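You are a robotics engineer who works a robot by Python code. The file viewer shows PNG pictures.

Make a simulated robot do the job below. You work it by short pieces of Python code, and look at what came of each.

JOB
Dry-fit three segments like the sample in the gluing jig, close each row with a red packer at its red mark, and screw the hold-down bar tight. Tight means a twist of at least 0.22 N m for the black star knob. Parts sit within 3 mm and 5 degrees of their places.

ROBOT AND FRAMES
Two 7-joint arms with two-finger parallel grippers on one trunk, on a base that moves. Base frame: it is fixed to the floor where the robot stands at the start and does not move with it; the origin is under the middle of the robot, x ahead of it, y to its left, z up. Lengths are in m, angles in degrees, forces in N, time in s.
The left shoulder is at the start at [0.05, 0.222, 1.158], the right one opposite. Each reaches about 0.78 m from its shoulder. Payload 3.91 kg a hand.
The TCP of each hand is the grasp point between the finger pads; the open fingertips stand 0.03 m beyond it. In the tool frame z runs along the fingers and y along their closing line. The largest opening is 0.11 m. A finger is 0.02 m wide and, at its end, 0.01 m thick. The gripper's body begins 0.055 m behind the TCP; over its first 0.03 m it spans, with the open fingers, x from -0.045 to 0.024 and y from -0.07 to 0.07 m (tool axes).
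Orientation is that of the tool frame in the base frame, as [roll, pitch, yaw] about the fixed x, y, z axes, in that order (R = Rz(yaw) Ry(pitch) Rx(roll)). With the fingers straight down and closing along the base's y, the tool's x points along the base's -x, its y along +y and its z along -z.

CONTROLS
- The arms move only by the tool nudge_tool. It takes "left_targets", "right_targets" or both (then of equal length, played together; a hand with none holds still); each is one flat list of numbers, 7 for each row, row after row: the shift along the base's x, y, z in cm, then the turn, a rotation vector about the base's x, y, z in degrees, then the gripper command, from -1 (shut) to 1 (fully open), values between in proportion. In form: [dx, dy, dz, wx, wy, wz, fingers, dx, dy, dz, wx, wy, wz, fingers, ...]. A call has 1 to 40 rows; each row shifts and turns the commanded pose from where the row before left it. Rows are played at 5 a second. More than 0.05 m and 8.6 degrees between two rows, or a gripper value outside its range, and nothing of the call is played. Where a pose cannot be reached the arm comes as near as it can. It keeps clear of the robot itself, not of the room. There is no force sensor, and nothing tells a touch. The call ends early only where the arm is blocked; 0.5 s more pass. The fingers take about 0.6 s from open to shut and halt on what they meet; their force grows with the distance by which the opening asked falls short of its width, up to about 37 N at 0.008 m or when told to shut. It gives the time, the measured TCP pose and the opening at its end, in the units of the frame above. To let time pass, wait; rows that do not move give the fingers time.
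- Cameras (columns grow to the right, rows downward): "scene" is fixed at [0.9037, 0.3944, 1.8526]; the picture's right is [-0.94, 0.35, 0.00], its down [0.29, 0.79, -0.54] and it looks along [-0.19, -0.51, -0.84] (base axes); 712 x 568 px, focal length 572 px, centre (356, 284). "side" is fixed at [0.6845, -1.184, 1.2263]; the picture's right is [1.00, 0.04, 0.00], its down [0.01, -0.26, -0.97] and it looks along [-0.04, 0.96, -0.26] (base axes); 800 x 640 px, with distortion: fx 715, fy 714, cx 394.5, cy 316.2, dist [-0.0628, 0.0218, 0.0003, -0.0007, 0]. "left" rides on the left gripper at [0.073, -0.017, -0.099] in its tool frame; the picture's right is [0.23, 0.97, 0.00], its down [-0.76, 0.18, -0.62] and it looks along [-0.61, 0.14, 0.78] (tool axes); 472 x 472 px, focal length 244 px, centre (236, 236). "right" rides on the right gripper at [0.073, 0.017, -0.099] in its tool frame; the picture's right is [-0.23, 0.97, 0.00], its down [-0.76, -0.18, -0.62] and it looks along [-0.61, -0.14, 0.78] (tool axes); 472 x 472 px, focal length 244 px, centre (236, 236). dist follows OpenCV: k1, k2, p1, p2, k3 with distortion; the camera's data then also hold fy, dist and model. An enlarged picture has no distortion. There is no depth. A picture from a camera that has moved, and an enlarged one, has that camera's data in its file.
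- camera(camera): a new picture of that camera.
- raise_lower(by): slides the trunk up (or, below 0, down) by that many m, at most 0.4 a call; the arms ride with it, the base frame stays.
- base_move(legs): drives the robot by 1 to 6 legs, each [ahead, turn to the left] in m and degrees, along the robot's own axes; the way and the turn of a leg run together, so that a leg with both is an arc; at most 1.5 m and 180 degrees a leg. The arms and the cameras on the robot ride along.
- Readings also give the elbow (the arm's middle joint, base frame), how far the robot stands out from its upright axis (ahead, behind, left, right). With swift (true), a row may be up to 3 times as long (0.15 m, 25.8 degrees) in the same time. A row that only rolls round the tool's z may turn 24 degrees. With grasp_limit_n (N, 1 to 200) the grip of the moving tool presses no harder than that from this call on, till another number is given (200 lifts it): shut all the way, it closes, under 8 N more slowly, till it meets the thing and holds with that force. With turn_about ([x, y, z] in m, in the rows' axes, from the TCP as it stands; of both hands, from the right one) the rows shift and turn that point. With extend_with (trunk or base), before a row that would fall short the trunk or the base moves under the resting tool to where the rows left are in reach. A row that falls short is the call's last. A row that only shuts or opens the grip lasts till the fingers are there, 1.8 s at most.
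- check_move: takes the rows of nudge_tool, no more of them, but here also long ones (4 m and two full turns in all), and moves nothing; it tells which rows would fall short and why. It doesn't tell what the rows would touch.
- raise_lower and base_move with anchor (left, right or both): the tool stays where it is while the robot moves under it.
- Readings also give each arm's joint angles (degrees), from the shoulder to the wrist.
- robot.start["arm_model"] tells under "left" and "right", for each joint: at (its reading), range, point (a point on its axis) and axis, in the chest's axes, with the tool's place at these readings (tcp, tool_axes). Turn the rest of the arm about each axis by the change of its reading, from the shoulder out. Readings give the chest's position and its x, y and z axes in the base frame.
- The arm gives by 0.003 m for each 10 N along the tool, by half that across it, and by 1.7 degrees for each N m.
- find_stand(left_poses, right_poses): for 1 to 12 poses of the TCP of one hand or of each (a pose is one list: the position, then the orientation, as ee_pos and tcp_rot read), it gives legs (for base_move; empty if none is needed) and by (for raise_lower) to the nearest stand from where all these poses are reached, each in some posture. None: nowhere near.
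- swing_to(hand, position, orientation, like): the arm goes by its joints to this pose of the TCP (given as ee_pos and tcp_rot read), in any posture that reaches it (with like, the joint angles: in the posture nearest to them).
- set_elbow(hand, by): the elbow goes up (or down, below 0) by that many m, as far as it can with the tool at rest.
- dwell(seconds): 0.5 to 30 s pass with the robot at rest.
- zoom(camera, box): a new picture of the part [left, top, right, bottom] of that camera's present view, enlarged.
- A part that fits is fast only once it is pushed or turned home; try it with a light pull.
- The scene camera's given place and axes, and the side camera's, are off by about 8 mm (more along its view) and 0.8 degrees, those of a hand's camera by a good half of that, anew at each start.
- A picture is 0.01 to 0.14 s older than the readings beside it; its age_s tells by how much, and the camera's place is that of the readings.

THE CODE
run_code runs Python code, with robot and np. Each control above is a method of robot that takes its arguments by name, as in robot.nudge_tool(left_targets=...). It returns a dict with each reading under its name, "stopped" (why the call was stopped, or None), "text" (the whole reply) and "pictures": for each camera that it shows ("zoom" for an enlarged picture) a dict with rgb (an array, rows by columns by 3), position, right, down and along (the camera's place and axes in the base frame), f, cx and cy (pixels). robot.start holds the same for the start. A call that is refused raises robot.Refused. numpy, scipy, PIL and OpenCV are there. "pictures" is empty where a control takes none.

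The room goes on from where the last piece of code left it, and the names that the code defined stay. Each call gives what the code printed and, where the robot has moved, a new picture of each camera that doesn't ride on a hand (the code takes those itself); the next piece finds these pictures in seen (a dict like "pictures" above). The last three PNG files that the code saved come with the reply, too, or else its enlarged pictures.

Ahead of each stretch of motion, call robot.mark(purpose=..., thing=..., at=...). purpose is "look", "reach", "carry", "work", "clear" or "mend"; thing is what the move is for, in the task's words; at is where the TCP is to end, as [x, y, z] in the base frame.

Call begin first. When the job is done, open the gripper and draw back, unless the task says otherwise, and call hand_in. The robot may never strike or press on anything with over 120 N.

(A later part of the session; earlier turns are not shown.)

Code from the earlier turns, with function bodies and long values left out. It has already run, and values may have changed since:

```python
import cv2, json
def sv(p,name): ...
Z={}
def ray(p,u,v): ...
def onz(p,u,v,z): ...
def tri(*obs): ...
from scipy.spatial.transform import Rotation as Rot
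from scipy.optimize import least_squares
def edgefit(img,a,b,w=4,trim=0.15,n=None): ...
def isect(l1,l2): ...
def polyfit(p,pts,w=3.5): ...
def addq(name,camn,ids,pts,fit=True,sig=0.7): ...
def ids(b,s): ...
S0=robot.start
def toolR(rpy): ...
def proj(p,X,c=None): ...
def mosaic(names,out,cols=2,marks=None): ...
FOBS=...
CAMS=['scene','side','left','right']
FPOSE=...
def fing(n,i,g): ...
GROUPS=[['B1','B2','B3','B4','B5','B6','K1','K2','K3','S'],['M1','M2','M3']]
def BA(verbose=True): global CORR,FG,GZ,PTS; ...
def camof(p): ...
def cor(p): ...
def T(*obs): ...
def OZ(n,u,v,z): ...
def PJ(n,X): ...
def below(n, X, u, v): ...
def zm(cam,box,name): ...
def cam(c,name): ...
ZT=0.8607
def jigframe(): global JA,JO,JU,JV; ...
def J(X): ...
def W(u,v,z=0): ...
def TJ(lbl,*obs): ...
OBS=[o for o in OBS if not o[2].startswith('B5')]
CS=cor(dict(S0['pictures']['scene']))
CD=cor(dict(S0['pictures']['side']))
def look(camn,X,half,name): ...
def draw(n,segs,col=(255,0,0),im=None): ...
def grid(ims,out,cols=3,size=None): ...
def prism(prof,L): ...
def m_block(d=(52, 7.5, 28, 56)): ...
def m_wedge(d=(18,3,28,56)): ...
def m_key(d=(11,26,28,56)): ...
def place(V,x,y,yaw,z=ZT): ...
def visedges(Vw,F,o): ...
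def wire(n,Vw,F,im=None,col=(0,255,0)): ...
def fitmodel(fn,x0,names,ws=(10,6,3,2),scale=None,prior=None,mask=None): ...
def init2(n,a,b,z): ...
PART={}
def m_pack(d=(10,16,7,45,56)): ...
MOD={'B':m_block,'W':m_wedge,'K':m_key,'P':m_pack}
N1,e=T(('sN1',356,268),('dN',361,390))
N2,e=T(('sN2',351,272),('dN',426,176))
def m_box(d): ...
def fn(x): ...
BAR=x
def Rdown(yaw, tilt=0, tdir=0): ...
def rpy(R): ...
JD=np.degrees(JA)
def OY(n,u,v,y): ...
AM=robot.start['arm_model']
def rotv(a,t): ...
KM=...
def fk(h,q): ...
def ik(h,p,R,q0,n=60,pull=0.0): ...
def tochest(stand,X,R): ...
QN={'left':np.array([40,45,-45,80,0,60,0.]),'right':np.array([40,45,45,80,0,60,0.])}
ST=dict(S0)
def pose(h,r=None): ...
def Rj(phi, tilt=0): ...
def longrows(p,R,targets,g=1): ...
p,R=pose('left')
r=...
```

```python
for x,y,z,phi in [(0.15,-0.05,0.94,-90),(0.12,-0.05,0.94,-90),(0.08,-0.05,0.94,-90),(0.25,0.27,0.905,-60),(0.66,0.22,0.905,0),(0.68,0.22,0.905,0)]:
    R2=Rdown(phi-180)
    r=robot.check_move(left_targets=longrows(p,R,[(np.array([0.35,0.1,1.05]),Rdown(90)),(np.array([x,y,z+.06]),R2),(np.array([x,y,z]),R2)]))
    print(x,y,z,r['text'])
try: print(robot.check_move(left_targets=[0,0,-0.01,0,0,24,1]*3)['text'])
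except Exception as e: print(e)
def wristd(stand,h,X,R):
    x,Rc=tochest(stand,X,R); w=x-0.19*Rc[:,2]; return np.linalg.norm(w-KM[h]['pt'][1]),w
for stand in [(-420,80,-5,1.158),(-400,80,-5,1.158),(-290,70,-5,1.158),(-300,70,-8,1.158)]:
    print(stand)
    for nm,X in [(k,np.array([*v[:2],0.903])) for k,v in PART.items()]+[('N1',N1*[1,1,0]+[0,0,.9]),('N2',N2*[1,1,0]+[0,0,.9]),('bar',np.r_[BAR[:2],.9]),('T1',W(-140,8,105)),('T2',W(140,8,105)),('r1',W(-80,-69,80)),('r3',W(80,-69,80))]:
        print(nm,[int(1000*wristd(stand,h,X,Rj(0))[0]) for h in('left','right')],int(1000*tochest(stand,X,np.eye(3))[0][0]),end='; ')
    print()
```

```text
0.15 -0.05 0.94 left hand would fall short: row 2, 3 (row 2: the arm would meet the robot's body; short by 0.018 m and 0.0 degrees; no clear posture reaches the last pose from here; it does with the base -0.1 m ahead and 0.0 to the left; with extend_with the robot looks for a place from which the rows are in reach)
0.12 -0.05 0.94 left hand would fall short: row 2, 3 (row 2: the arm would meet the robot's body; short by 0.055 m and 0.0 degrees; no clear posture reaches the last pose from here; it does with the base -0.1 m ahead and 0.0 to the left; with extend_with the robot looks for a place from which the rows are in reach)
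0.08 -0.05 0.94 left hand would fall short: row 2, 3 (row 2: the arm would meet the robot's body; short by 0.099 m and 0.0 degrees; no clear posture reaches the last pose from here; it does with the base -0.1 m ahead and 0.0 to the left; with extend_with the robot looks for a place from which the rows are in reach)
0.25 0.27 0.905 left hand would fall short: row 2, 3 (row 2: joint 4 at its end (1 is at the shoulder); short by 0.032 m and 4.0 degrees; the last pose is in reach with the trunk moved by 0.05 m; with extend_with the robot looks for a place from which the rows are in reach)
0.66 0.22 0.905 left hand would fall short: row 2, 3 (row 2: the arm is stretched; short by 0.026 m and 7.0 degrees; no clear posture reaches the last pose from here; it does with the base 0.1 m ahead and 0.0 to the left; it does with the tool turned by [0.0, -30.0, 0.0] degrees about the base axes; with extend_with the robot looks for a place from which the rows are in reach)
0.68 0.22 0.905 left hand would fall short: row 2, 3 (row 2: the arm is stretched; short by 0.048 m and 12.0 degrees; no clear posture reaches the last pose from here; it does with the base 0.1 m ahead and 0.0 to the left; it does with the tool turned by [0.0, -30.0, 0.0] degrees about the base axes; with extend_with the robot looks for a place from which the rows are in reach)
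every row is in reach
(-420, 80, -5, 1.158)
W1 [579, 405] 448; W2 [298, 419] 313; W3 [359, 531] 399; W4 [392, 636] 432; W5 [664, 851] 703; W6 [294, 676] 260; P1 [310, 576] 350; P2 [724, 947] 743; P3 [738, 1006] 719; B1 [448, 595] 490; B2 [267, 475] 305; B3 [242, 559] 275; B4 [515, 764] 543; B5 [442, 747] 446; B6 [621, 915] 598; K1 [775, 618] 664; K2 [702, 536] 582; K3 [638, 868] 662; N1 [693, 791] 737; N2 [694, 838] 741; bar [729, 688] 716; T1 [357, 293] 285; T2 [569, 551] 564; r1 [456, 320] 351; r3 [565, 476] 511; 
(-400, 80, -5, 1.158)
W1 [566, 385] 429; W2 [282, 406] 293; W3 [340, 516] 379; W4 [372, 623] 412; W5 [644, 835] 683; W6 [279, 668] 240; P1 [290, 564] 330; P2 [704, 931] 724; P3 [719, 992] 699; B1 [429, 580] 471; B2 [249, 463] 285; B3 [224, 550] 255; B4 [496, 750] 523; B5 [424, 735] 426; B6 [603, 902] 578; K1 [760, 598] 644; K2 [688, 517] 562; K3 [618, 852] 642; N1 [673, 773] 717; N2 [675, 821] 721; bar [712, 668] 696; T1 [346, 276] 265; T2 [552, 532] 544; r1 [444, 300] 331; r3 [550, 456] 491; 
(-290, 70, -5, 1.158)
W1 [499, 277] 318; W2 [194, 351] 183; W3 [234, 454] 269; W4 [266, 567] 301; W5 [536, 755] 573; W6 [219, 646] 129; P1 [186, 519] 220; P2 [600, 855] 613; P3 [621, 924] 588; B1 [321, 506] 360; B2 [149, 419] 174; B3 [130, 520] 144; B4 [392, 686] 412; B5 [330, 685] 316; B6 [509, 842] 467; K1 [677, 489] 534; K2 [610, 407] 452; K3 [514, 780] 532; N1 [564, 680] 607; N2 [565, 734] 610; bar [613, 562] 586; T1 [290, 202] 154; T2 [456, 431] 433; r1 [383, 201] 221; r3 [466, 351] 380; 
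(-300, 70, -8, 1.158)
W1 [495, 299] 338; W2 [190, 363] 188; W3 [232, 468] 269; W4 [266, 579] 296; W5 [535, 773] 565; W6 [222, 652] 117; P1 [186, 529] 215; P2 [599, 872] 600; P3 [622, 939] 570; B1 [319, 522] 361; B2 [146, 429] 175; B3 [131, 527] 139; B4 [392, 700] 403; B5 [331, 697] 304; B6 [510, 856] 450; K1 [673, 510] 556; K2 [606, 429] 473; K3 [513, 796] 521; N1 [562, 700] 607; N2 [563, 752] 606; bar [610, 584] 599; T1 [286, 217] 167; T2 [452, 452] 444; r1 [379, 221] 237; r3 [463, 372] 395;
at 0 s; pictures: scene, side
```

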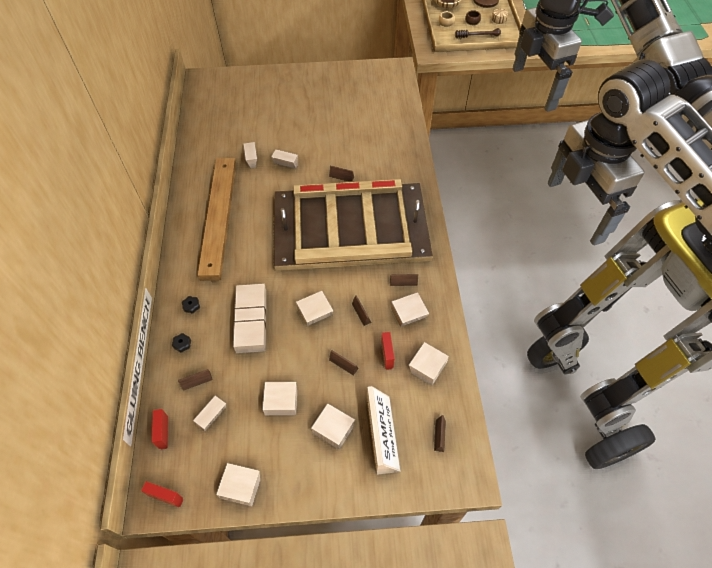

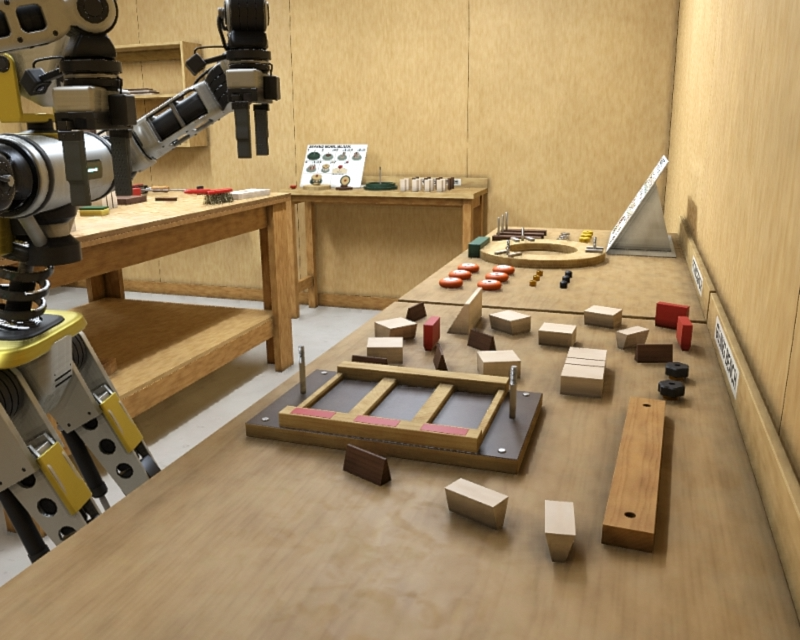

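```python
def arc(s,d,t):
    x,y,h=s;t_=np.radians(t);h_=np.radians(h);c=d*np.sinc(t_/2/np.pi)
    return x+c*np.cos(h_+t_/2),y+c*np.sin(h_+t_/2),h+t
goal=[*W(-435,82)[:2],JD-5];s0=ST['robot x, y, heading']
f=lambda z:(np.array(arc(arc(s0,0.06,z[0]),z[1],z[2]))-goal)*[100,100,1]
z=least_squares(f,[-40,.24,20]).x;print(z,goal)
robot.mark(purpose='reach',thing='gluing jig and its loose parts',at=[*W(-35,32)[:2],1.2076])
ST=robot.base_move(legs=[[0.06,float(z[0])],[float(z[1]),float(z[2])]]);print(ST['text'])
print(J([*ST['robot x, y, heading'][:2],0]),ST['robot x, y, heading'][2]-JD)
cam('left','L1');cam('right','R1')
```

```text
[-42.0519   0.2365  21.3706] [np.float64(0.2545663215271904), np.float64(-0.1429773114410526), np.float64(-20.781303254337523)]
t: 4.1
left_ee_pos: [0.6281, -0.3026, 1.2072]
left_tcp_rot: [180.0, 0.0, 159.1]
left_gripper_width: 0.11
left_joint angles: [119.1, 7.6, -82.7, 75.4, -63.9, 106.9, -106.3]
left_elbow: [0.6287, -0.0287, 1.3057]
right_ee_pos: [0.4097, -0.551, 1.1693]
right_tcp_rot: [-180.0, 0.0, 159.2]
right_gripper_width: 0.1102
right_joint angles: [0.4, 112.8, 31.2, 119.9, -53.7, 103.1, -139.5]
right_elbow: [0.1421, -0.6329, 1.281]
trunk travel left (down, up): [-0.4, 0.082]
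robot x, y, heading: [0.2583, -0.146, -21.0]
stands out: [0.448, 0.293, 0.304, 0.565]
chest position: [0.2574, -0.1446, 1.1577]
chest axes: [[0.9345, -0.3561, -0.0001], [0.3561, 0.9345, 0.0001], [0.0001, -0.0001, 1.0]]
[-430.6   80.1 -860.7] -5.218696745662479
at 4 s; pictures: scene, side, L1.png, R1.png
```

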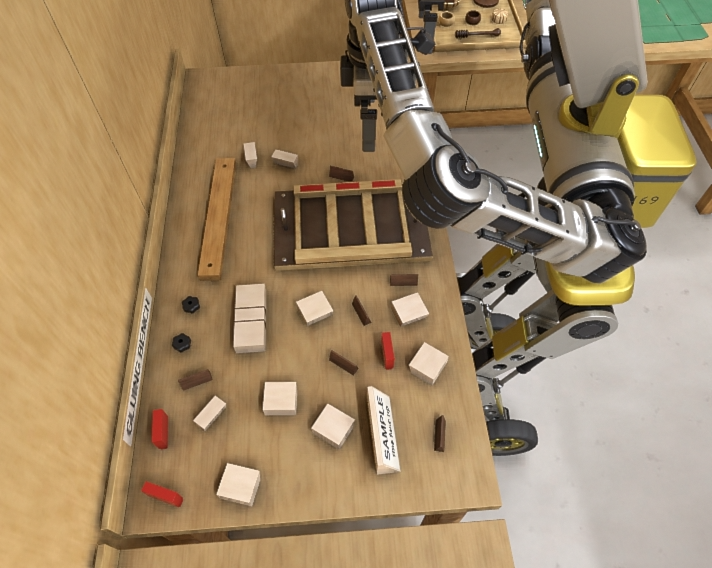

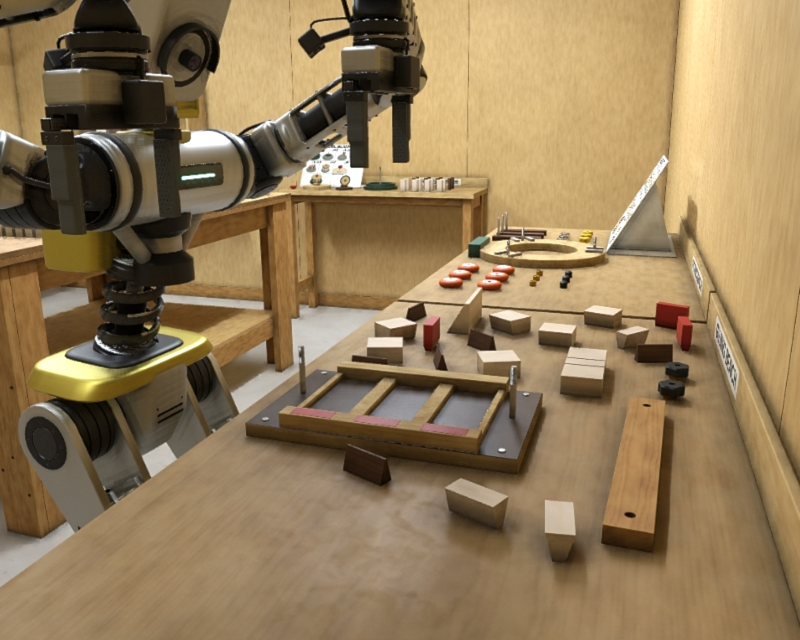

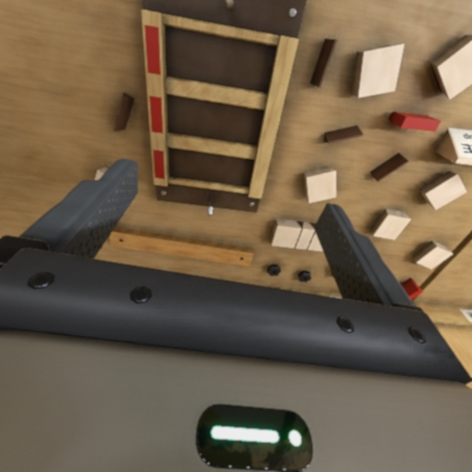

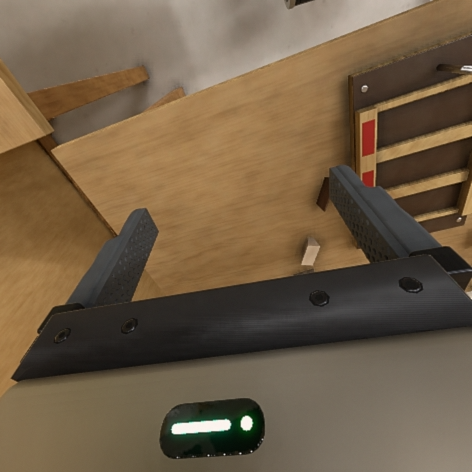

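```python
def lookat(camn,X,half,name,base=None):
    if camn in('scene','side'): return look(camn,X,half,name)
    p=cor(base);u,v=proj(p,X)[0];u=np.clip(u,half,472-half);v=np.clip(v,half,472-half)
    return zm(camn,[int(u-half),int(v-half),int(u-half)+2*half,int(v-half)+2*half],name)
# better mark corners in the side view
OBS=[o for o in OBS if not(o[2][0]=='M' and o[0]=='b3')]
addq('j1','side',ids('M1','abcd'),[(451,414),(251,388),(284,361),(483,386)])
addq('j1','side',ids('M2','bc'),[(565,429),(593,400)],False)
addq('j2','side',ids('M3','abcd'),[(276,424),(50,396),(71,365),(294,392)])
def auto(camn,base,objs,half=45,w=6):
    ims=[]
    for b in objs:
        q=np.array([PTS[b+'_'+c] for c in 'abcd']);n=base+b;lookat(camn,q.mean(0),half,n,base)
        uv=PJ(n,q);f=polyfit(Z[n],uv,w)-.5;f=polyfit(Z[n],f,2.5)
        print(n,(f-.5-uv).mean(0).round(1),np.abs(f-.5-uv-(f-.5-uv).mean(0)).max().round(1))
        for c,(u,v) in zip('abcd',f): OBS.append((n,camn,b+'_'+c,u,v,0.7))
        im=Z[n]['rgb'].copy();cv2.polylines(im,[((f-.5)*16).round().astype(np.int32)],True,(0,255,0),1,cv2.LINE_AA,4);ims.append(im)
    return ims
ims=auto('left','L1',['M1','M2','M3','B1','B2','B4','K3'])+auto('right','R1',['M1','K2'])
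grid(ims,'g.png',5,(380,380))
for h in('left','right'):
    p,R=pose(h);lookat('side',p+R@[0,0,0.01],50,'fs'+h)
    FPOSE['fs'+h]={h:(p,R,ST[h+'_gripper_width'])}
    print({i:PJ('fs'+h,fing('fs'+h,h[0]+i,FG))[0].round(1).tolist() for i in('nP','fP','nM','fM')})
mosaic(['fsleft','fsright'],'m.png')
```

```text
big shift j2 ['M3_a', 'M3_b', 'M3_c', 'M3_d'] 3.2047417964661804
L1M1 [-0.6  0.8] 3.4
L1M2 [-0.4  1. ] 8.3
L1M3 [-0.5  1.1] 2.8
L1B1 [-2.8  2.1] 0.3
L1B2 [-2.4  4.2] 1.1
L1B4 [-4.   2.6] 0.4
L1K3 [ 0.4 -1.5] 11.0
R1M1 [-0.5 -1.4] 4.3
R1K2 [-2.4 -0.7] 0.4
{'nP': [477.0, 413.3], 'fP': [566.2, 414.4], 'nM': [228.8, 444.7], 'fM': [326.4, 446.3]}
{'nP': [637.5, 413.7], 'fP': [736.7, 418.9], 'nM': [63.2, 511.9], 'fM': [171.5, 519.2]}
at 4 s; pictures: fsleft.png, fsright.png, m.png
```

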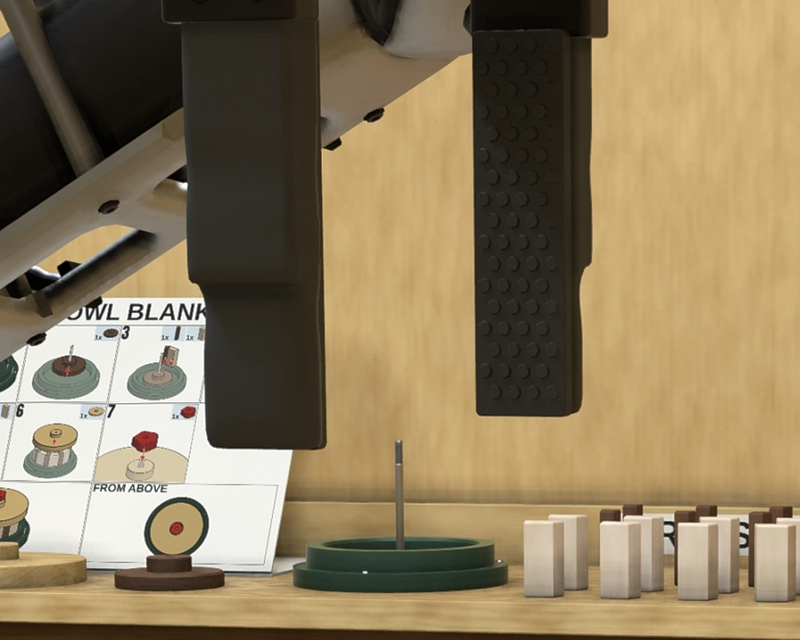

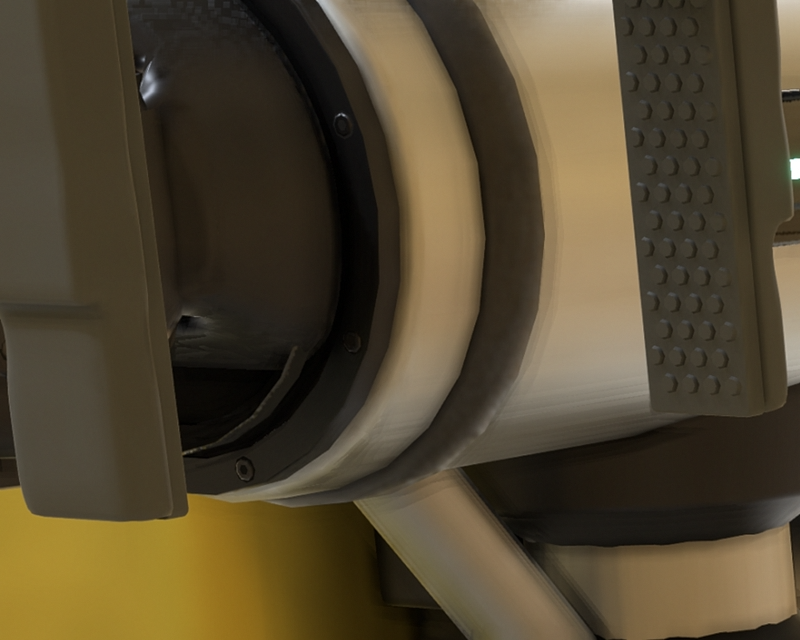

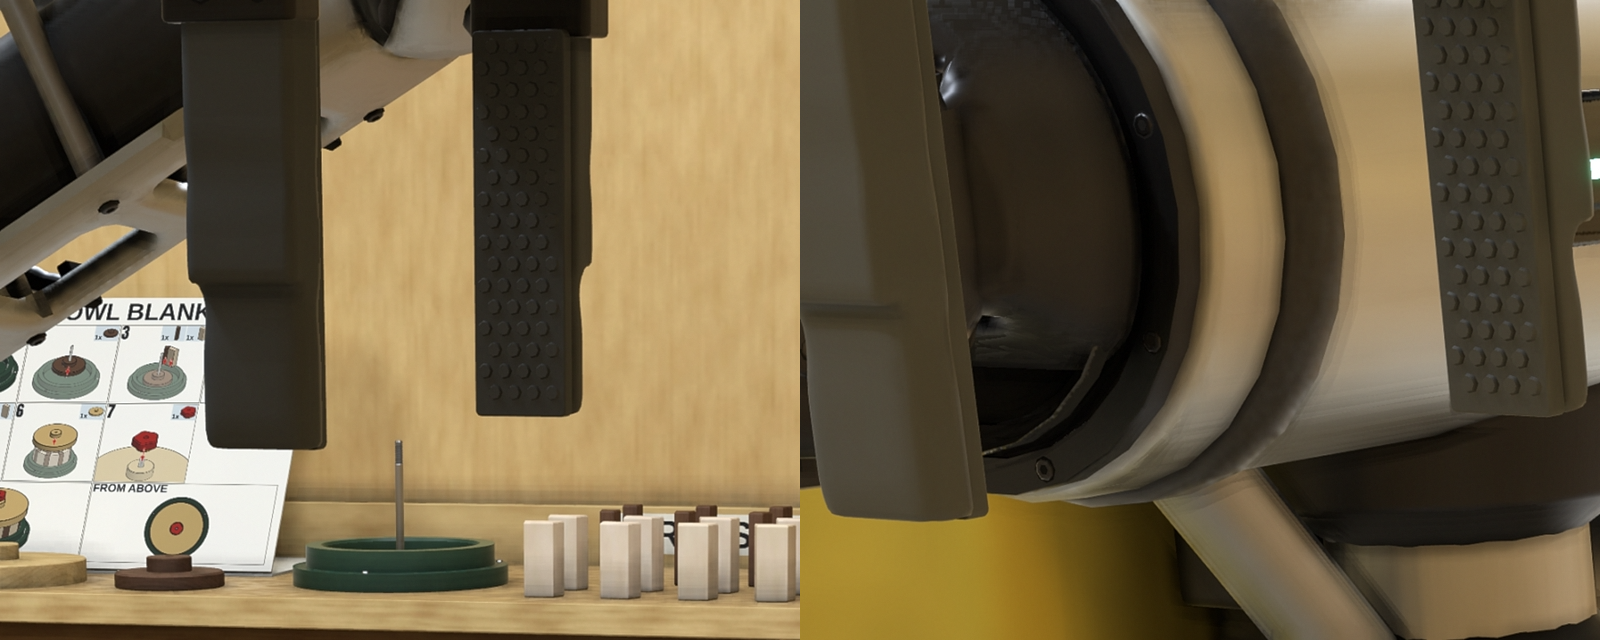

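```python
FOBS+=[('fsleft','side','lnP',477,415.5,2),('fsleft','side','lfP',565,417,3),('fsleft','side','lfM',327,449.5,2),('fsright','side','rnP',652,411.5,2),('fsright','side','rfP',750,417,3),('fsright','side','rfM',188,517,2)]
OBS=[o for o in OBS if o[0]!='L1K3' and not(o[2][0]=='M' and o[0] in('z2','R0z','L1M1','L1M2','L1M3','R1M1','j1','j2'))]
def redquad(n,uv):
    im=Z[n]['rgb'].astype(float);s=(im[...,0]-im[...,1])/(im.sum(-1)+30)*600
    s3=np.repeat(s[...,None],3,-1);f=polyfit({'rgb':s3},uv,6)-.5;return polyfit({'rgb':s3},f,3)
for n,c,ms in [('z2','scene','123'),('R0z','right','1'),('L1M1','left','1'),('L1M2','left','2'),('L1M3','left','3'),('R1M1','right','1'),('j1','side','1'),('j2','side','3'),('b3','side','123')]:
    for m in ms:
        uc={'1':-79.7,'2':0,'3':79.7}[m];q=np.array([W(uc+a,b,36.1) for a,b in[(26,-98),(-26,-98),(-26,-79.8),(26,-79.8)]])
        uv=PJ(n,q);f=redquad(n,uv);print(n,m,(f-.5-uv).round(1).tolist())
        for cc,(u,v) in zip('abcd',f): OBS.append((n,c,'M'+m+'_'+cc,u,v,1.0 if c!='side' else 2.0))
def shot(n,c,i=None):
    # readings of one hand at one rest share their noise
    if i is not None: h='left' if i[0]=='l' else 'right'; return (h,SHOT.get(n,0))
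    return (c,SHOT.get(n,0))
SHOT={n:1 for n in Z if n[:2] in('L1','R1','fs')}
def BA(verbose=True):
    global CORR,PTS,GZ,FG,SH
    pid=sorted(set(o[2] for o in OBS)); 
    X0=np.array([PTS[i] if i in PTS else tri(*[(cor(o[0]),o[3],o[4]) for o in OBS if o[2]==i])[0] for i in pid]); ix={i:k for k,i in enumerate(pid)}
    byp={}
    for o in OBS: byp.setdefault((o[0],o[1]),[]).append(o)
    shots=sorted(set([shot(n,c) for n,c in byp if c in('left','right')]+[shot(o[0],o[1],o[2]) for o in FOBS]));ns=len(shots)
    gi=[(ix[i],g) for g,G in enumerate(GROUPS) for i in pid if i.split('_')[0] in G];ng=len(GROUPS)
    def res(x,show=False):
        C=x[:24].reshape(4,6);g=x[24:27];gz=x[27:27+ng];sh=x[27+ng:27+ng+6*ns].reshape(-1,6);X=x[27+ng+6*ns:].reshape(-1,3);r=[]
        for (n,c),ob in byp.items():
            Xs=X[[ix[o[2]] for o in ob]]
            if c in('left','right'):
                s=sh[shots.index(shot(n,c))];o_=Z[n]['position'];Xs=Xs-s[:3]-np.cross(s[3:],Xs-o_)
            e=proj(Z[n],Xs,C[CAMS.index(c)])-np.array([o[3:5] for o in ob])
            if show: print(n,np.abs(e).max().round(1),end=' | ')
            r.append((e/np.array([o[5] for o in ob])[:,None]).ravel())
        for n,c,i,u,v,s in FOBS:
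            Xf=fing(n,i,g)
            if c in('scene','side'): Xf=Xf+sh[shots.index(shot(n,c,i))][:3]
            e=proj(Z[n],Xf,C[CAMS.index(c)])[0]-[u,v]
            if show: print(n,i,e.round(1),end=' | ')
            r.append(e/s)
        for k in range(4): r.append(C[k]/((1 if k<2 else 0.55)*np.array([.006,.006,.01,.01,.01,.01])))
        r.append(g/0.001);r.append((sh/[.0005,.0005,.0005,.001,.001,.001]).ravel())
        r.append(np.array([(X[k,2]-gz[g_])/0.0002 for k,g_ in gi]))
        return np.concatenate(r)
    x0=np.r_[np.concatenate([CORR[c] for c in CAMS]),FG,GZ,np.zeros(6*ns),X0.ravel()]
    s=least_squares(res,x0,loss='soft_l1',f_scale=2,x_scale=0.01,max_nfev=15)
    if verbose: res(s.x,True);print()
    old=dict(PTS);CORR=dict(zip(CAMS,s.x[:24].reshape(4,6)));FG=s.x[24:27];GZ=s.x[27:27+ng];SH=dict(zip(shots,s.x[27+ng:27+ng+6*ns].reshape(-1,6)));PTS.update(zip(pid,s.x[27+ng+6*ns:].reshape(-1,3)))
    print({c:(v[:3].round(4),np.degrees(v[3:]).round(2)) for c,v in CORR.items()},FG,GZ)
    print('shots',{k:(v[:3]*1000).round(1).tolist() for k,v in SH.items()})
    print('moved',{i:((PTS[i]-old[i])*1000).round(1).tolist() for i in('s1','s2','s3','s4','B6_a','K1_a')},'studs',np.linalg.norm(PTS['T1']-PTS['T2']))
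BA()
```

```text
z2 1 [[0.6, 0.2], [-0.5, 0.3], [-0.4, -0.4], [0.6, -0.5]]
z2 2 [[0.6, 0.2], [-0.5, 0.4], [-0.7, -0.5], [0.6, -0.5]]
z2 3 [[0.6, 0.3], [-0.7, 0.2], [-0.9, -0.4], [0.5, -0.6]]
R0z 1 [[0.6, -0.5], [0.8, 0.9], [-0.8, 0.5], [-0.6, -0.3]]
L1M1 1 [[0.1, -0.2], [0.7, 2.6], [-1.2, 2.3], [-1.8, -0.3]]
L1M2 2 [[-0.4, -0.3], [0.1, 2.1], [-2.0, 2.0], [-2.3, -0.5]]
L1M3 3 [[-0.7, -0.3], [-0.5, 1.7], [-2.4, 1.8], [-2.8, -0.4]]
R1M1 1 [[-4.2, -0.7], [-5.2, 1.2], [-6.3, 1.3], [-5.5, -0.3]]
j1 1 [[-0.3, -0.0], [-0.9, -0.1], [-0.1, -0.8], [0.9, -1.0]]
j2 3 [[0.2, -0.1], [-0.5, 0.0], [0.8, -1.3], [0.9, -1.3]]
b3 1 [[-0.0, 0.1], [-0.5, 0.0], [-0.4, -0.0], [0.8, -0.5]]
b3 2 [[0.1, 0.3], [-0.6, 0.1], [-0.2, -0.5], [1.0, -0.9]]
b3 3 [[0.2, 0.1], [-0.8, 0.2], [0.4, -0.8], [0.7, -0.6]]
a1 0.3 | b1 0.3 | L0z2 0.3 | a2 6.0 | z3 1.0 | b2 0.2 | a4 0.3 | b4 0.2 | z1 0.2 | z2 1.1 | b3 1.6 | R0z 0.6 | L0z3 0.6 | L1B1 0.1 | L1B2 0.3 | L1B4 0.2 | R1K2 0.2 | L1M1 0.5 | L1M2 0.2 | L1M3 0.7 | R1M1 0.3 | j1 2.5 | j2 2.0 | f1 lfM [0.4 1.6] | f1 lnM [ 0.4 -1.8] | f1 lfP [ 0.5 -3.4] | f2 rfM [-1.2  0.8] | f2 rnM [0.1 0.3] | f2 rfP [0.6 4.2] | f4 rnP [0.5 0.8] | f4 rfP [1.8 0.3] | f5 lnP [-0.1 -0.8] | f5 lfP [ 0.2 -1.4] | Lf1 lnM [ 0.5 -0.7] | Lf1 lfM [-0.2 -0.4] | Lf2 lnP [0.7 1.4] | Lf2 lfP [ 0.4 -0.1] | Rf1 rnM [-0.1  0.6] | Rf1 rfM [ 1.2 -0.2] | Rf2 rnP [-0.4  0.9] | Rf2 rfP [-0.6 -0.6] | fsleft lnP [-0.3  0. ] | fsleft lfP [ 1.  -0.3] | fsleft lfM [-0.2 -0.4] | fsright rnP [-1.3  0.2] | fsright rfP [ 0.1 -0.1] | fsright rfM [-0.4  0.4] | 
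{'scene': (array([-0.0005,  0.0037,  0.0006]), array([ 0.4 ,  0.25, -0.01])), 'side': (array([0.001 , 0.0012, 0.0006]), array([-0.06,  0.35, -0.48])), 'left': (array([0.0018, 0.0003, 0.0007]), array([-0.18,  0.35,  0.26])), 'right': (array([ 0.    ,  0.0002, -0.0028]), array([-0.39, -0.16, -0.12]))} [-0.0002  0.0009 -0.    ] [0.8878 0.8962]
shots {('left', 0): [0.3, 0.0, -0.7], ('left', 1): [-0.1, -0.3, -0.2], ('right', 0): [-0.7, -0.1, 0.6], ('right', 1): [0.4, 0.3, 0.3]}
moved {'s1': [0.1, -1.5, -0.8], 's2': [-0.5, -0.9, -0.8], 's3': [0.7, -1.2, -0.8], 's4': [0.1, -0.4, -0.8], 'B6_a': [2.2, -0.8, -0.9], 'K1_a': [-0.1, -1.9, -0.9]} studs 0.2796343451154687
at 4 s; pictures: none, as the robot has not moved
```

```python
DIM={'B':(52,7.5,28,56),'W':(18,3,28,56),'K':(11,26,28,56),'P':(10,16,7.5,45,56)}
def model(nm): return MOD[nm[0]](DIM[nm[0]])
DONE={}
def refit():
    global ZT,CS,CD,JD,N1,N2,BAR
    ZT=GZ[0]-0.028;jigframe();JD=np.degrees(JA);CS=cor('S0');CD=cor('D0')
    for nm in PART:
        if nm in DONE: continue
        V,F=model(nm)
        x,r,n=fitmodel(lambda x:(place(V,*x,ZT),F),PART[nm],['s'+nm,'d'+nm],ws=(8,4,2.5),scale=[.001,.001,1]);PART[nm]=list(x);print(nm,J([*x[:2],ZT])[:2],round((x[2]-JD+180)%360-180,1),r,end=' | ')
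    N1=T(('sN1',356,268),('dN',361,390))[0];N2=T(('sN2',351,272),('dN',426,176))[0]
    def fn(x): V,F=m_box(x[3:]);return place(V,*x[:3],ZT),F
    BAR=fitmodel(fn,BAR,['sBar','dBar'],scale=[.001,.001,1,1,1,1])[0]
    print('\n',JO,JD,J(N1),J(N2),BAR,[J(PTS[i]) for i in('T1','T2')],[J(np.mean([PTS['M'+m+'_'+c] for c in 'abcd'],0)) for m in '123'])
refit()
# ---------- paths
def smooth(t): t=np.clip(t,0,1);return t*t*(3-2*t)
def arcpath(p0,R0,p1,R1,zap,r0=0.04,r1=0.04,turn=None,via=None):
    """up from p0, over at height zap with rounded corners, down to p1; dense list of (p,R,frac)"""
    a=np.r_[p0[:2],max(zap,p0[2])];b=np.r_[p1[:2],max(zap,p1[2])]
    C=[p0,a]+([np.array(v) for v in via] if via else [])+[b,p1];pts=[p0];
    for i in range(1,len(C)-1):
        d0=C[i]-C[i-1];d1=C[i+1]-C[i];l0=np.linalg.norm(d0);l1=np.linalg.norm(d1)
        if l0<1e-6 or l1<1e-6: pts.append(C[i]);continue
        r=r0 if i==1 else r1 if i==len(C)-2 else 0.1
        ra=min(r if i==1 else 2*r,l0*(1 if i==1 else .5));rb=min(r if i==len(C)-2 else 2*r,l1*(1 if i==len(C)-2 else .5))
        A=C[i]-d0/l0*ra;B=C[i]+d1/l1*rb
        pts+=[(1-t)**2*A+2*t*(1-t)*C[i]+t*t*B for t in np.linspace(0,1,30)]
    pts.append(p1);pts=np.array(pts);s=np.r_[0,np.cumsum(np.linalg.norm(np.diff(pts,axis=0),axis=1))]
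    ss=np.linspace(0,s[-1],400);P=np.stack([np.interp(ss,s,pts[:,k]) for k in range(3)],1)
    hz=np.r_[0,np.cumsum(np.linalg.norm(np.diff(P[:,:2],axis=0),axis=1))];f=hz/hz[-1] if hz[-1]>1e-4 else ss/ss[-1]
    ph0=np.degrees(np.arctan2(R0[1,0],R0[0,0]));ph1=np.degrees(np.arctan2(R1[1,0],R1[0,0]));dph=(ph1-ph0+180)%360-180
    if turn is not None: dph+=360*round((turn-dph)/360)
    rest=Rot.from_matrix((rotv([0,0,1],np.radians(dph))@R0).T@R1).as_rotvec()
    Rs=[rotv([0,0,1],np.radians(dph*k))@R0@Rot.from_rotvec(rest*k).as_matrix() for k in f]
    return P,Rs,f
def timing(P,Rs,v=0.04,w=8.0,v0=0.012,v1=0.008,acc=0.014):
    ds=np.linalg.norm(np.diff(P,axis=0),axis=1);da=np.array([np.degrees(Rot.from_matrix(Rs[i+1]@Rs[i].T).magnitude()) for i in range(len(P)-1)])
    s=np.r_[0,np.cumsum(ds)];sm=(s[1:]+s[:-1])/2
    vv=np.minimum(v,np.minimum(np.sqrt(v0**2+2*acc*sm),np.sqrt(v1**2+2*acc*.6*(s[-1]-sm))))
    return np.r_[0,np.cumsum(np.maximum(ds/vv,da/w))]
def sample(path,n=None,**k):
    P,Rs,f=path;t=timing(P,Rs,**k);n=max(n or 0,int(np.ceil(t[-1])));out=[]
    for tt in np.linspace(0,t[-1],n+1)[1:]:
        x=np.interp(tt,t,np.arange(len(t)));i=min(int(x),len(t)-2);a=x-i
        out.append((P[i]*(1-a)+P[i+1]*a,Rot.from_rotvec(a*Rot.from_matrix(Rs[i+1]@Rs[i].T).as_rotvec()).as_matrix()@Rs[i],f[i]*(1-a)+f[i+1]*a))
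    return out
def gcmd(w): return float(np.clip(w/0.055-1,-1,1))
CMD={h:(*pose(h),1.0) for h in('left','right')}
def torows(h,seq):
    p,R,_=CMD[h];rows=[]
    for p2,R2,g in seq:
        rows+=[*(100*(p2-p)),*np.degrees(Rot.from_matrix(R2@R.T).as_rotvec()),g];p,R=p2,R2
    return [float(x) for x in rows]
def pad(seqs):
    n=max(len(s) for s in seqs.values());return {h:s+[s[-1]]*(n-len(s)) for h,s in seqs.items()}
def check(**seqs):
    seqs=pad(seqs);return robot.check_move(**{h+'_targets':torows(h,s[:40]) for h,s in seqs.items()})['text']
def err(h):
    p,R=pose(h);pc,Rc,_=CMD[h];d=p-pc;w=np.degrees(Rot.from_matrix(R@Rc.T).as_rotvec())
    return (np.array([d@JU,d@JV,d[2]])*1000).round(1),np.array([w@JU,w@JV,w[2]]).round(2)
def play(kw=None,**seqs):
    global ST
    seqs=pad(seqs);n=len(next(iter(seqs.values())))
    for i in range(0,n,40):
        ST=robot.nudge_tool(**{h+'_targets':torows(h,s[i:i+40]) for h,s in seqs.items()},**(kw or {}))
        for h,s in seqs.items(): CMD[h]=s[i:i+40][-1]
        if ST['stopped']: print('STOPPED',ST['text']);raise RuntimeError(ST['stopped'])
    for h in seqs: print(h,'t',ST['t'],'at',J(ST[h+'_ee_pos']),'err',*err(h),'w',ST[h+'_gripper_width'],'q',np.round(ST[h+'_joint angles']).astype(int).tolist(),'chest z',ST['chest position'][2])
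# ---------- clearance (points on moving boxes against convex obstacles)
def planes(Vw,F):
    c=Vw.mean(0);out=[]
    for f in F:
        P=Vw[f];n=np.cross(P[1]-P[0],P[2]-P[1]);n/=np.linalg.norm(n)
        if n@(P.mean(0)-c)<0:n=-n
        out.append([*n,-n@P[0]])
    return np.array(out)
def jbox(u0,u1,v0,v1,z0,z1):
    V,F=m_box((u1-u0,v1-v0,z1-z0));c=W((u0+u1)/2,(v0+v1)/2,z0);return place(V,c[0],c[1],JD,c[2]),F
def obstacles(skip=()):
    O={'plate':jbox(-165,165,-103,103,0,18),'f-':jbox(-120,120,-101,-77,18,36),'f+':jbox(-120,120,76.5,101,18,36),'T1':jbox(-144,-136,4,12,18,84),'T2':jbox(136,144,4,12,18,84),
       'sign':jbox(-49,-3,394,532,0,57),'sample':jbox(182,239,150,287,0,28),'rail':jbox(404,430,-600,600,0,62),'wall':jbox(430,500,-600,900,0,900)}
    for i,(a,b) in enumerate([(-120,-109),(-51,-29),(29,51),(109,120)]):O['d%d'%i]=jbox(a,b,-77,77,18,26)
    for nm,x in PART.items():
        V,F=model(nm);O[nm]=(place(V,*x[:3],x[3] if len(x)>3 else ZT),F)
    V,F=m_box(BAR[3:6]);O['bar']=(place(V,*BAR[:3],BAR[6] if len(BAR)>6 else ZT),F)
    for nm,c in(('N1',N1),('N2',N2)):V,F=m_box((38,38,21));O[nm]=(place(V,c[0],c[1],0,c[2]-.021),F)
    return {k:planes(*v) for k,v in O.items() if k not in skip}
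def edgepts(V,F,step=0.003):
    E=set(tuple(sorted((f[i],f[(i+1)%len(f)]))) for f in F for i in range(len(f)))
    return np.concatenate([np.linspace(V[a],V[b],max(2,int(np.linalg.norm(V[a]-V[b])/step))) for a,b in E])
def gridbox(x,y,z,st):
    return np.array(np.meshgrid(*[np.linspace(a,b,max(2,int(abs(b-a)/st)+1)) for a,b in(x,y,z)])).reshape(3,-1).T
def handpts(w):
    return np.concatenate([gridbox((-.01,.01),(s*w/2,s*(w/2+.01)),(0,.03),.004) for s in(1,-1)]+[gridbox((-.012,.012),(s*w/2,s*(w/2+.016)),(-.055,0),.006) for s in(1,-1)]+[gridbox((-.045,.024),(-.07,.07),(-.06,-.055),.007),gridbox((.03,.1),(-.04,.04),(-.1,-.07),.01)])
def clearance(seq,skip=(),held=None,w=None,top=4):
    O=obstacles(skip);best={}
    for k,(p,R,g) in enumerate(seq):
        X=handpts(w or (g+1)*.055)
        for lbl,Y in(('hand',X),('load',held)):
            if Y is None: continue
            Y=Y@R.T+p
            for nm,pl in O.items():
                d=(Y@pl[:,:3].T+pl[:,3]).max(1).min()
                if d<best.get((lbl,nm),(9,))[0]: best[(lbl,nm)]=(d,k)
    return [(k[0],k[1],round(v[0]*1000,1),'%d/%d'%(v[1]+1,len(seq))) for k,v in sorted(best.items(),key=lambda kv:kv[1][0])[:top]]
TIP={'B':11.5,'W':11.5,'K':17.5,'P':32}
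def grasp(nm,phi,tilt=0,tip=None,dy=None):
    """TCP pose on part nm with the camera side nearest to heading phi (jig frame); returns p,R and the part's pose in the tool frame"""
    x,y,yaw=PART[nm][:3];a=yaw-JD+90;a+=180*round((phi-a)/180);R=Rj(a,tilt)
    Rp=rotv([0,0,1],np.radians(yaw));o=np.array([x,y,ZT]);dy=(-2 if nm[0]=='B' else 0) if dy is None else dy
    p=o+Rp@np.array([0,dy,tip or TIP[nm[0]]])/1000-0.03*R[:,2]
    return p,R,(R.T@(o-p),R.T@Rp)
def target(rel,u,v,yaw,z=18.3):
    Rp=rotv([0,0,1],np.radians(JD+yaw));R=Rp@rel[1].T;return W(u,v,z)-R@rel[0],R
def reachseq(h,p,R,zap,wopen=0.076,g0=None,turn=None,n=None,via=None,r0=.04,r1=.04,**k):
    p0,R0,g=CMD[h];g=g if g0 is None else g0
    return [(a,b,g+(gcmd(wopen)-g)*float(smooth((f-.05)/.6))) for a,b,f in sample(arcpath(p0,R0,p,R,ZT+zap/1000,r0,r1,turn,via),n,**k)]
pl,Rl,rell=grasp('W2',-90);pr,Rr,relr=grasp('W1',90)
sl=reachseq('left',pl,Rl,130,turn=70,r1=.05);sr=reachseq('right',pr,Rr,130,turn=-128,r1=.05)
print(len(sl),len(sr),check(left=sl,right=sr));print(clearance(sl),clearance(sr))
```

```text
W1 [  10.5 -151.1] 156.6 0.65 | W2 [-99.  150.5] 176.7 0.38 | W3 [ -6.6 217.1] 110.9 0.46 | W4 [ 35.7 325. ] 141.2 0.44 | W5 [310.  338.6] -161.6 0.35 | W6 [-124.3  474.2] 78.5 0.46 | P1 [-47.6 314.5] 92.3 0.46 | P2 [357.7 433.7] 92.0 0.3 | P3 [343.6 544.1] 157.4 0.26 | B1 [ 84.7 210.5] 22.9 0.47 | B2 [-100.8  227.4] 17.9 0.25 | B3 [-121.   342.1] -128.4 0.26 | B4 [153.2 389.9] 176.3 0.29 | B5 [ 61.2 448.1] 144.3 0.26 | B6 [221.4 535.1] 162.8 0.3 | K1 [ 220.9 -223.5] 97.4 0.51 | K2 [ 140.5 -201.6] 156.9 0.45 | K3 [272.8 412.8] 50.6 0.27 | 
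 [ 0.651  -0.3412  0.8598] -15.87749631546903 [330.2 179.5  21.1] [341.1 263.3  21.1] [  0.9159  -0.4668  70.9023 329.304   43.8505  19.751 ] [array([-139.7,    7.7,   83.6]), array([139.9,   8.2,  84.1])] [array([-79.9, -89.2,  36.3]), array([ -0. , -89.2,  36.3]), array([ 80. , -89.2,  36.3])]
15 17 right hand would fall short: row 17 (row 17: joint 1, 2 at its end (1 is at the shoulder); short by 0.01 m and 0.0 degrees; another posture of the arm reaches the last pose; with extend_with the robot looks for a place from which the rows are in reach)
[('hand', 'W2', np.float64(10.0), '14/15'), ('hand', 'B2', np.float64(25.0), '15/15'), ('hand', 'plate', np.float64(32.3), '15/15'), ('hand', 'f+', np.float64(34.3), '14/15')] [('hand', 'W1', np.float64(10.0), '16/17'), ('hand', 'f-', np.float64(17.7), '16/17'), ('hand', 'plate', np.float64(19.9), '16/17'), ('hand', 'd1', np.float64(41.7), '16/17')]
at 4 s; pictures: scene, side
```

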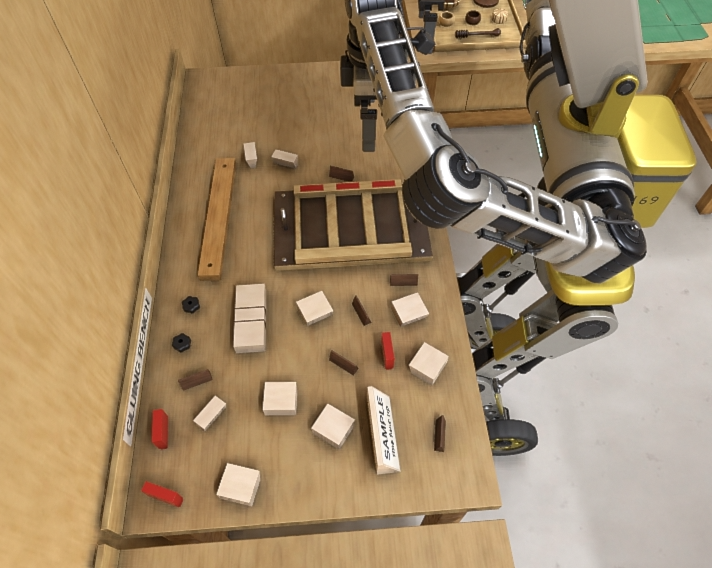

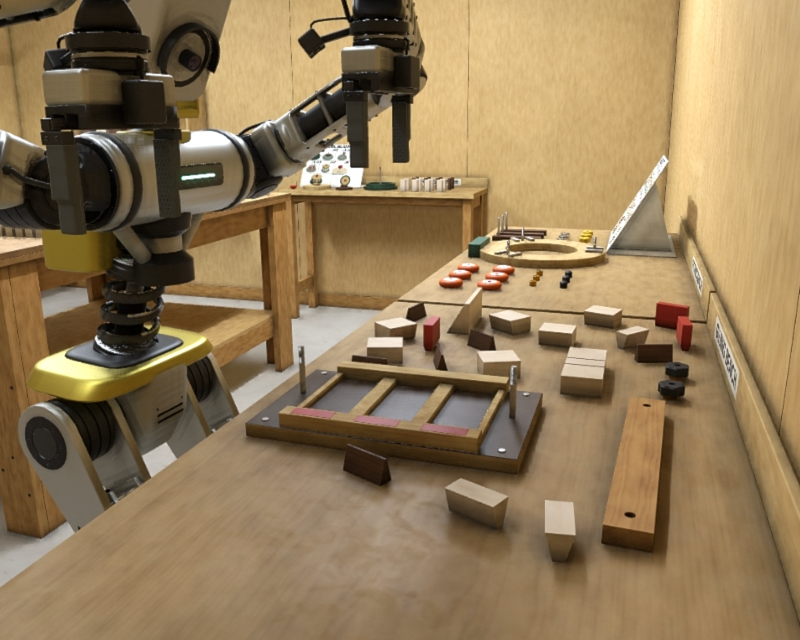

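```python
def shift_init(nm,du,dv,dyaw=0):
    x=PART[nm];c=W(du,dv);return [c[0],c[1],dyaw+JD]
for nm,(u,v,a) in dict(P2=(359,434,94.9),K3=(275.3,410.9,50.7),W1=(10.5,-151.1,157.3)).items(): PART[nm]=shift_init(nm,u,v,a)
refit()
def stand():
    c=J([*ST['chest position'][:2],0]);return c[0],c[1],ST['robot x, y, heading'][2]-JD,ST['chest position'][2]
def fkw(h,q):
    x,R,P,A=fk(h,q);s=stand();o=W(s[0],s[1]);o[2]=s[3];Rc=rotv([0,0,1],np.radians(JD+s[2]));return o+Rc@x,Rc@R,o+P@Rc.T
pr,Rr,relr=grasp('W1',90)
q0=np.array(ST['right_joint angles'])
for g in([95,45,95,95,-90,90,0],[80,45,80,95,-70,90,0],[110,45,100,95,-90,90,0]):
    q,e=ik('right',*tochest(stand(),pr+[0,0,.13],Rr),g);print(q.round(),e,J(fkw('right',q)[2][3]))
    print([J(fkw('right',q0+(q-q0)*t)[0]).astype(int).tolist() for t in np.linspace(0,1,9)])
```

```text
W1 [  10.5 -151.1] 156.6 0.63 | W2 [-99.  150.5] 176.7 0.4 | W3 [ -6.6 217.1] 110.9 0.47 | W4 [ 35.7 325. ] 141.2 0.43 | W5 [310.  338.6] -161.6 0.3 | W6 [-124.3  474.2] 78.5 0.46 | P1 [-47.6 314.5] 92.3 0.47 | P2 [359.1 433.9] 94.8 0.48 | P3 [343.8 544. ] 157.5 0.46 | B1 [ 84.7 210.5] 22.9 0.46 | B2 [-100.8  227.4] 17.9 0.25 | B3 [-121.   342.1] -128.4 0.26 | B4 [153.2 389.9] 176.3 0.28 | B5 [ 61.2 448.1] 144.3 0.27 | B6 [221.4 535. ] 162.8 0.28 | K1 [ 220.9 -223.5] 97.3 0.57 | K2 [ 140.5 -201.6] 156.9 0.45 | K3 [275.3 410.7] 50.7 0.32 | 
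 [ 0.651  -0.3412  0.8598] -15.87749631546903 [330.2 179.5  21.1] [341.1 263.3  21.1] [  0.9159  -0.4668  70.9032 329.3072  43.8518  19.7514] [array([-139.7,    7.7,   83.6]), array([139.9,   8.2,  84.1])] [array([-79.9, -89.2,  36.3]), array([ -0. , -89.2,  36.3]), array([ 80. , -89.2,  36.3])]
[ 140.  -23.  147.   99.   47.   61. -103.] 0.08585939923835889 [-203.7  -55.4  501.8]
[[-174, -267, 309], [-212, -224, 425], [-333, -224, 508], [-482, -269, 489], [-565, -339, 364], [-516, -399, 203], [-349, -410, 100], [-146, -348, 104], [2, -219, 188]]
[  75.   38.  -56.   97. -100.  115.  -18.] 1.6583125087284518e-05 [-178.8 -334.1  243. ]
[[-174, -267, 309], [-168, -304, 290], [-156, -325, 262], [-136, -329, 229], [-108, -315, 199], [-76, -285, 176], [-43, -244, 164], [-14, -197, 163], [10, -151, 171]]
[ 140.  -23.  147.   99.   47.   61. -103.] 0.0858593992385206 [-203.7  -55.4  501.8]
[[-174, -267, 309], [-212, -224, 425], [-333, -224, 508], [-482, -269, 489], [-565, -339, 364], [-516, -399, 203], [-349, -410, 100], [-146, -348, 104], [2, -219, 188]]
at 4 s; pictures: none, as the robot has not moved
```

```python
for g in([90,38,-75,97,-90,100,-18],[100,38,-85,97,-85,95,-18],[110,38,-95,97,-80,90,-18]):
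    q,e=ik('right',*tochest(stand(),pr+[0,0,.11],Rr),g);print(q.round(),e,J(fkw('right',q)[2][3]))
    print([J(fkw('right',q0+(q-q0)*t)[0]).astype(int).tolist() for t in np.linspace(0,1,9)])
ph=pl+[0,0,.045]
sl=reachseq('left',ph,Rl,130,turn=70,r1=.05);print(check(left=sl),[J(s[0]).tolist() for s in sl])
```

```text
[ 87.  43. -77.  98. -91. 101. -17.] 1.161622448011156e-07 [-189.2 -352.9  289.1]
[[-174, -267, 309], [-166, -300, 288], [-153, -317, 257], [-130, -316, 223], [-101, -296, 193], [-70, -262, 170], [-40, -221, 156], [-13, -182, 150], [10, -151, 151]]
[ 95.  44. -89.  98. -86.  94. -17.] 3.0136518953126443e-07 [-192.3 -355.2  318.1]
[[-174, -267, 309], [-166, -299, 287], [-151, -313, 256], [-127, -307, 222], [-97, -284, 193], [-66, -247, 171], [-37, -206, 158], [-13, -171, 151], [10, -151, 151]]
[ 103.   43. -100.   98.  -81.   88.  -18.] 5.99287191414151e-07 [-195.3 -353.5  347.1]
[[-174, -267, 309], [-166, -297, 286], [-149, -308, 254], [-124, -298, 221], [-93, -269, 193], [-62, -229, 172], [-35, -188, 159], [-12, -159, 151], [10, -151, 151]]
every row is in reach [[-37.1, 39.0, 332.6], [-42.6, 48.9, 314.5], [-48.1, 58.9, 296.5], [-53.6, 68.8, 278.4], [-59.2, 78.7, 260.3], [-64.7, 88.7, 242.3], [-70.2, 98.6, 224.2], [-75.7, 108.5, 206.0], [-81.2, 118.5, 186.8], [-86.8, 128.4, 165.8], [-92.3, 138.4, 141.5], [-96.7, 146.2, 116.5], [-98.6, 149.7, 97.9], [-99.0, 150.5, 86.5]]
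at 4 s; pictures: scene, side
```

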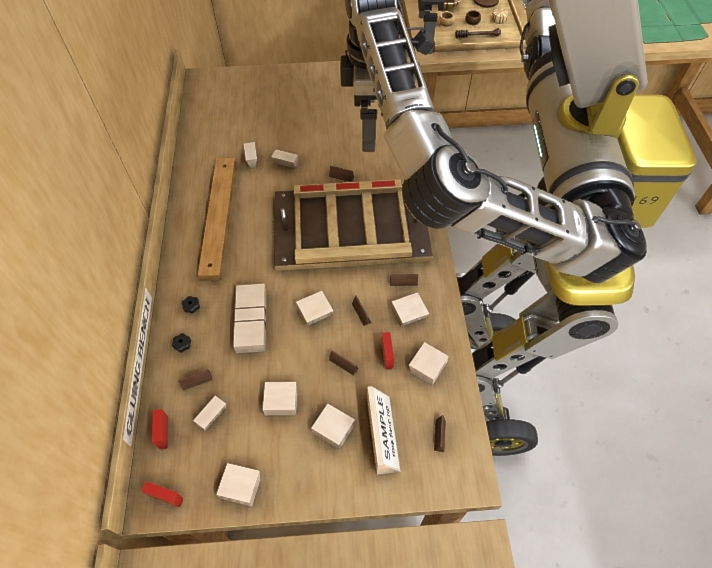

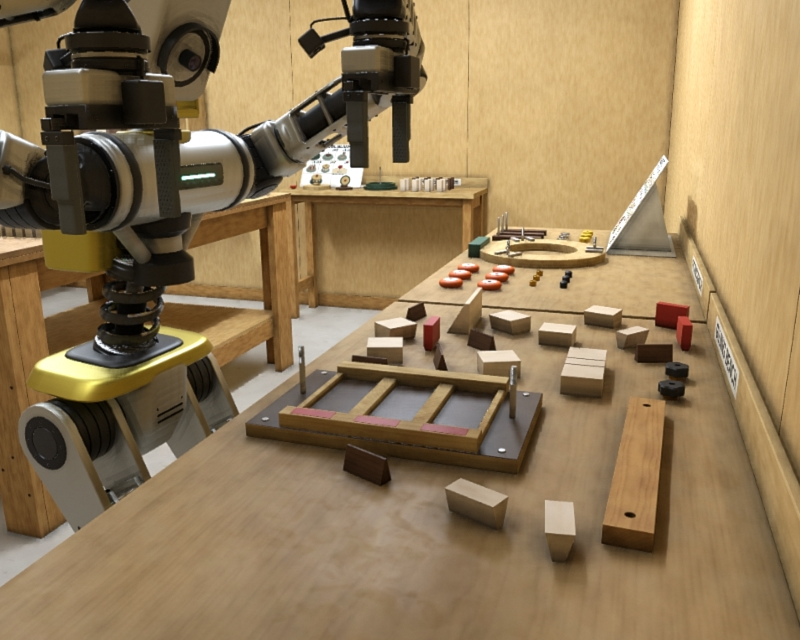

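```python
robot.mark(purpose='reach',thing='dark wedge of the first segment',at=pl.tolist())
play(left=sl)
cam('left','L2')
def overlay(n,names,extra=()):
    im=None
    for nm in names:
        x=PART[nm];V,F=model(nm);im=wire(n,place(V,*x[:3],x[3] if len(x)>3 else ZT),F,im)
    for V,F in extra: im=wire(n,V,F,im,(0,255,255))
    return im
lookat('left',np.r_[PART['W2'][:2],ZT+.014],70,'L2W2','L2');lookat('left',W(-80,85,30),90,'L2j','L2')
grid([Z['L2']['rgb'],overlay('L2W2',['W2']),overlay('L2j',['W2'],[jbox(-120,120,76.5,100.5,18,36),jbox(-120,-109,-77,77,18,26),jbox(-51,-29,-77,77,18,26)])],'g.png',3)
```

```text
left t 7.3 at [-99.3 152.2  85.5] err [-0.3  1.8 -1. ] [-0.01 -0.1  -0.18] w 0.0758 q [112, 32, -117, 126, -83, 67, 0] chest z 1.1571
at 7 s; pictures: scene, side, L2W2.png, L2j.png, g.png
```

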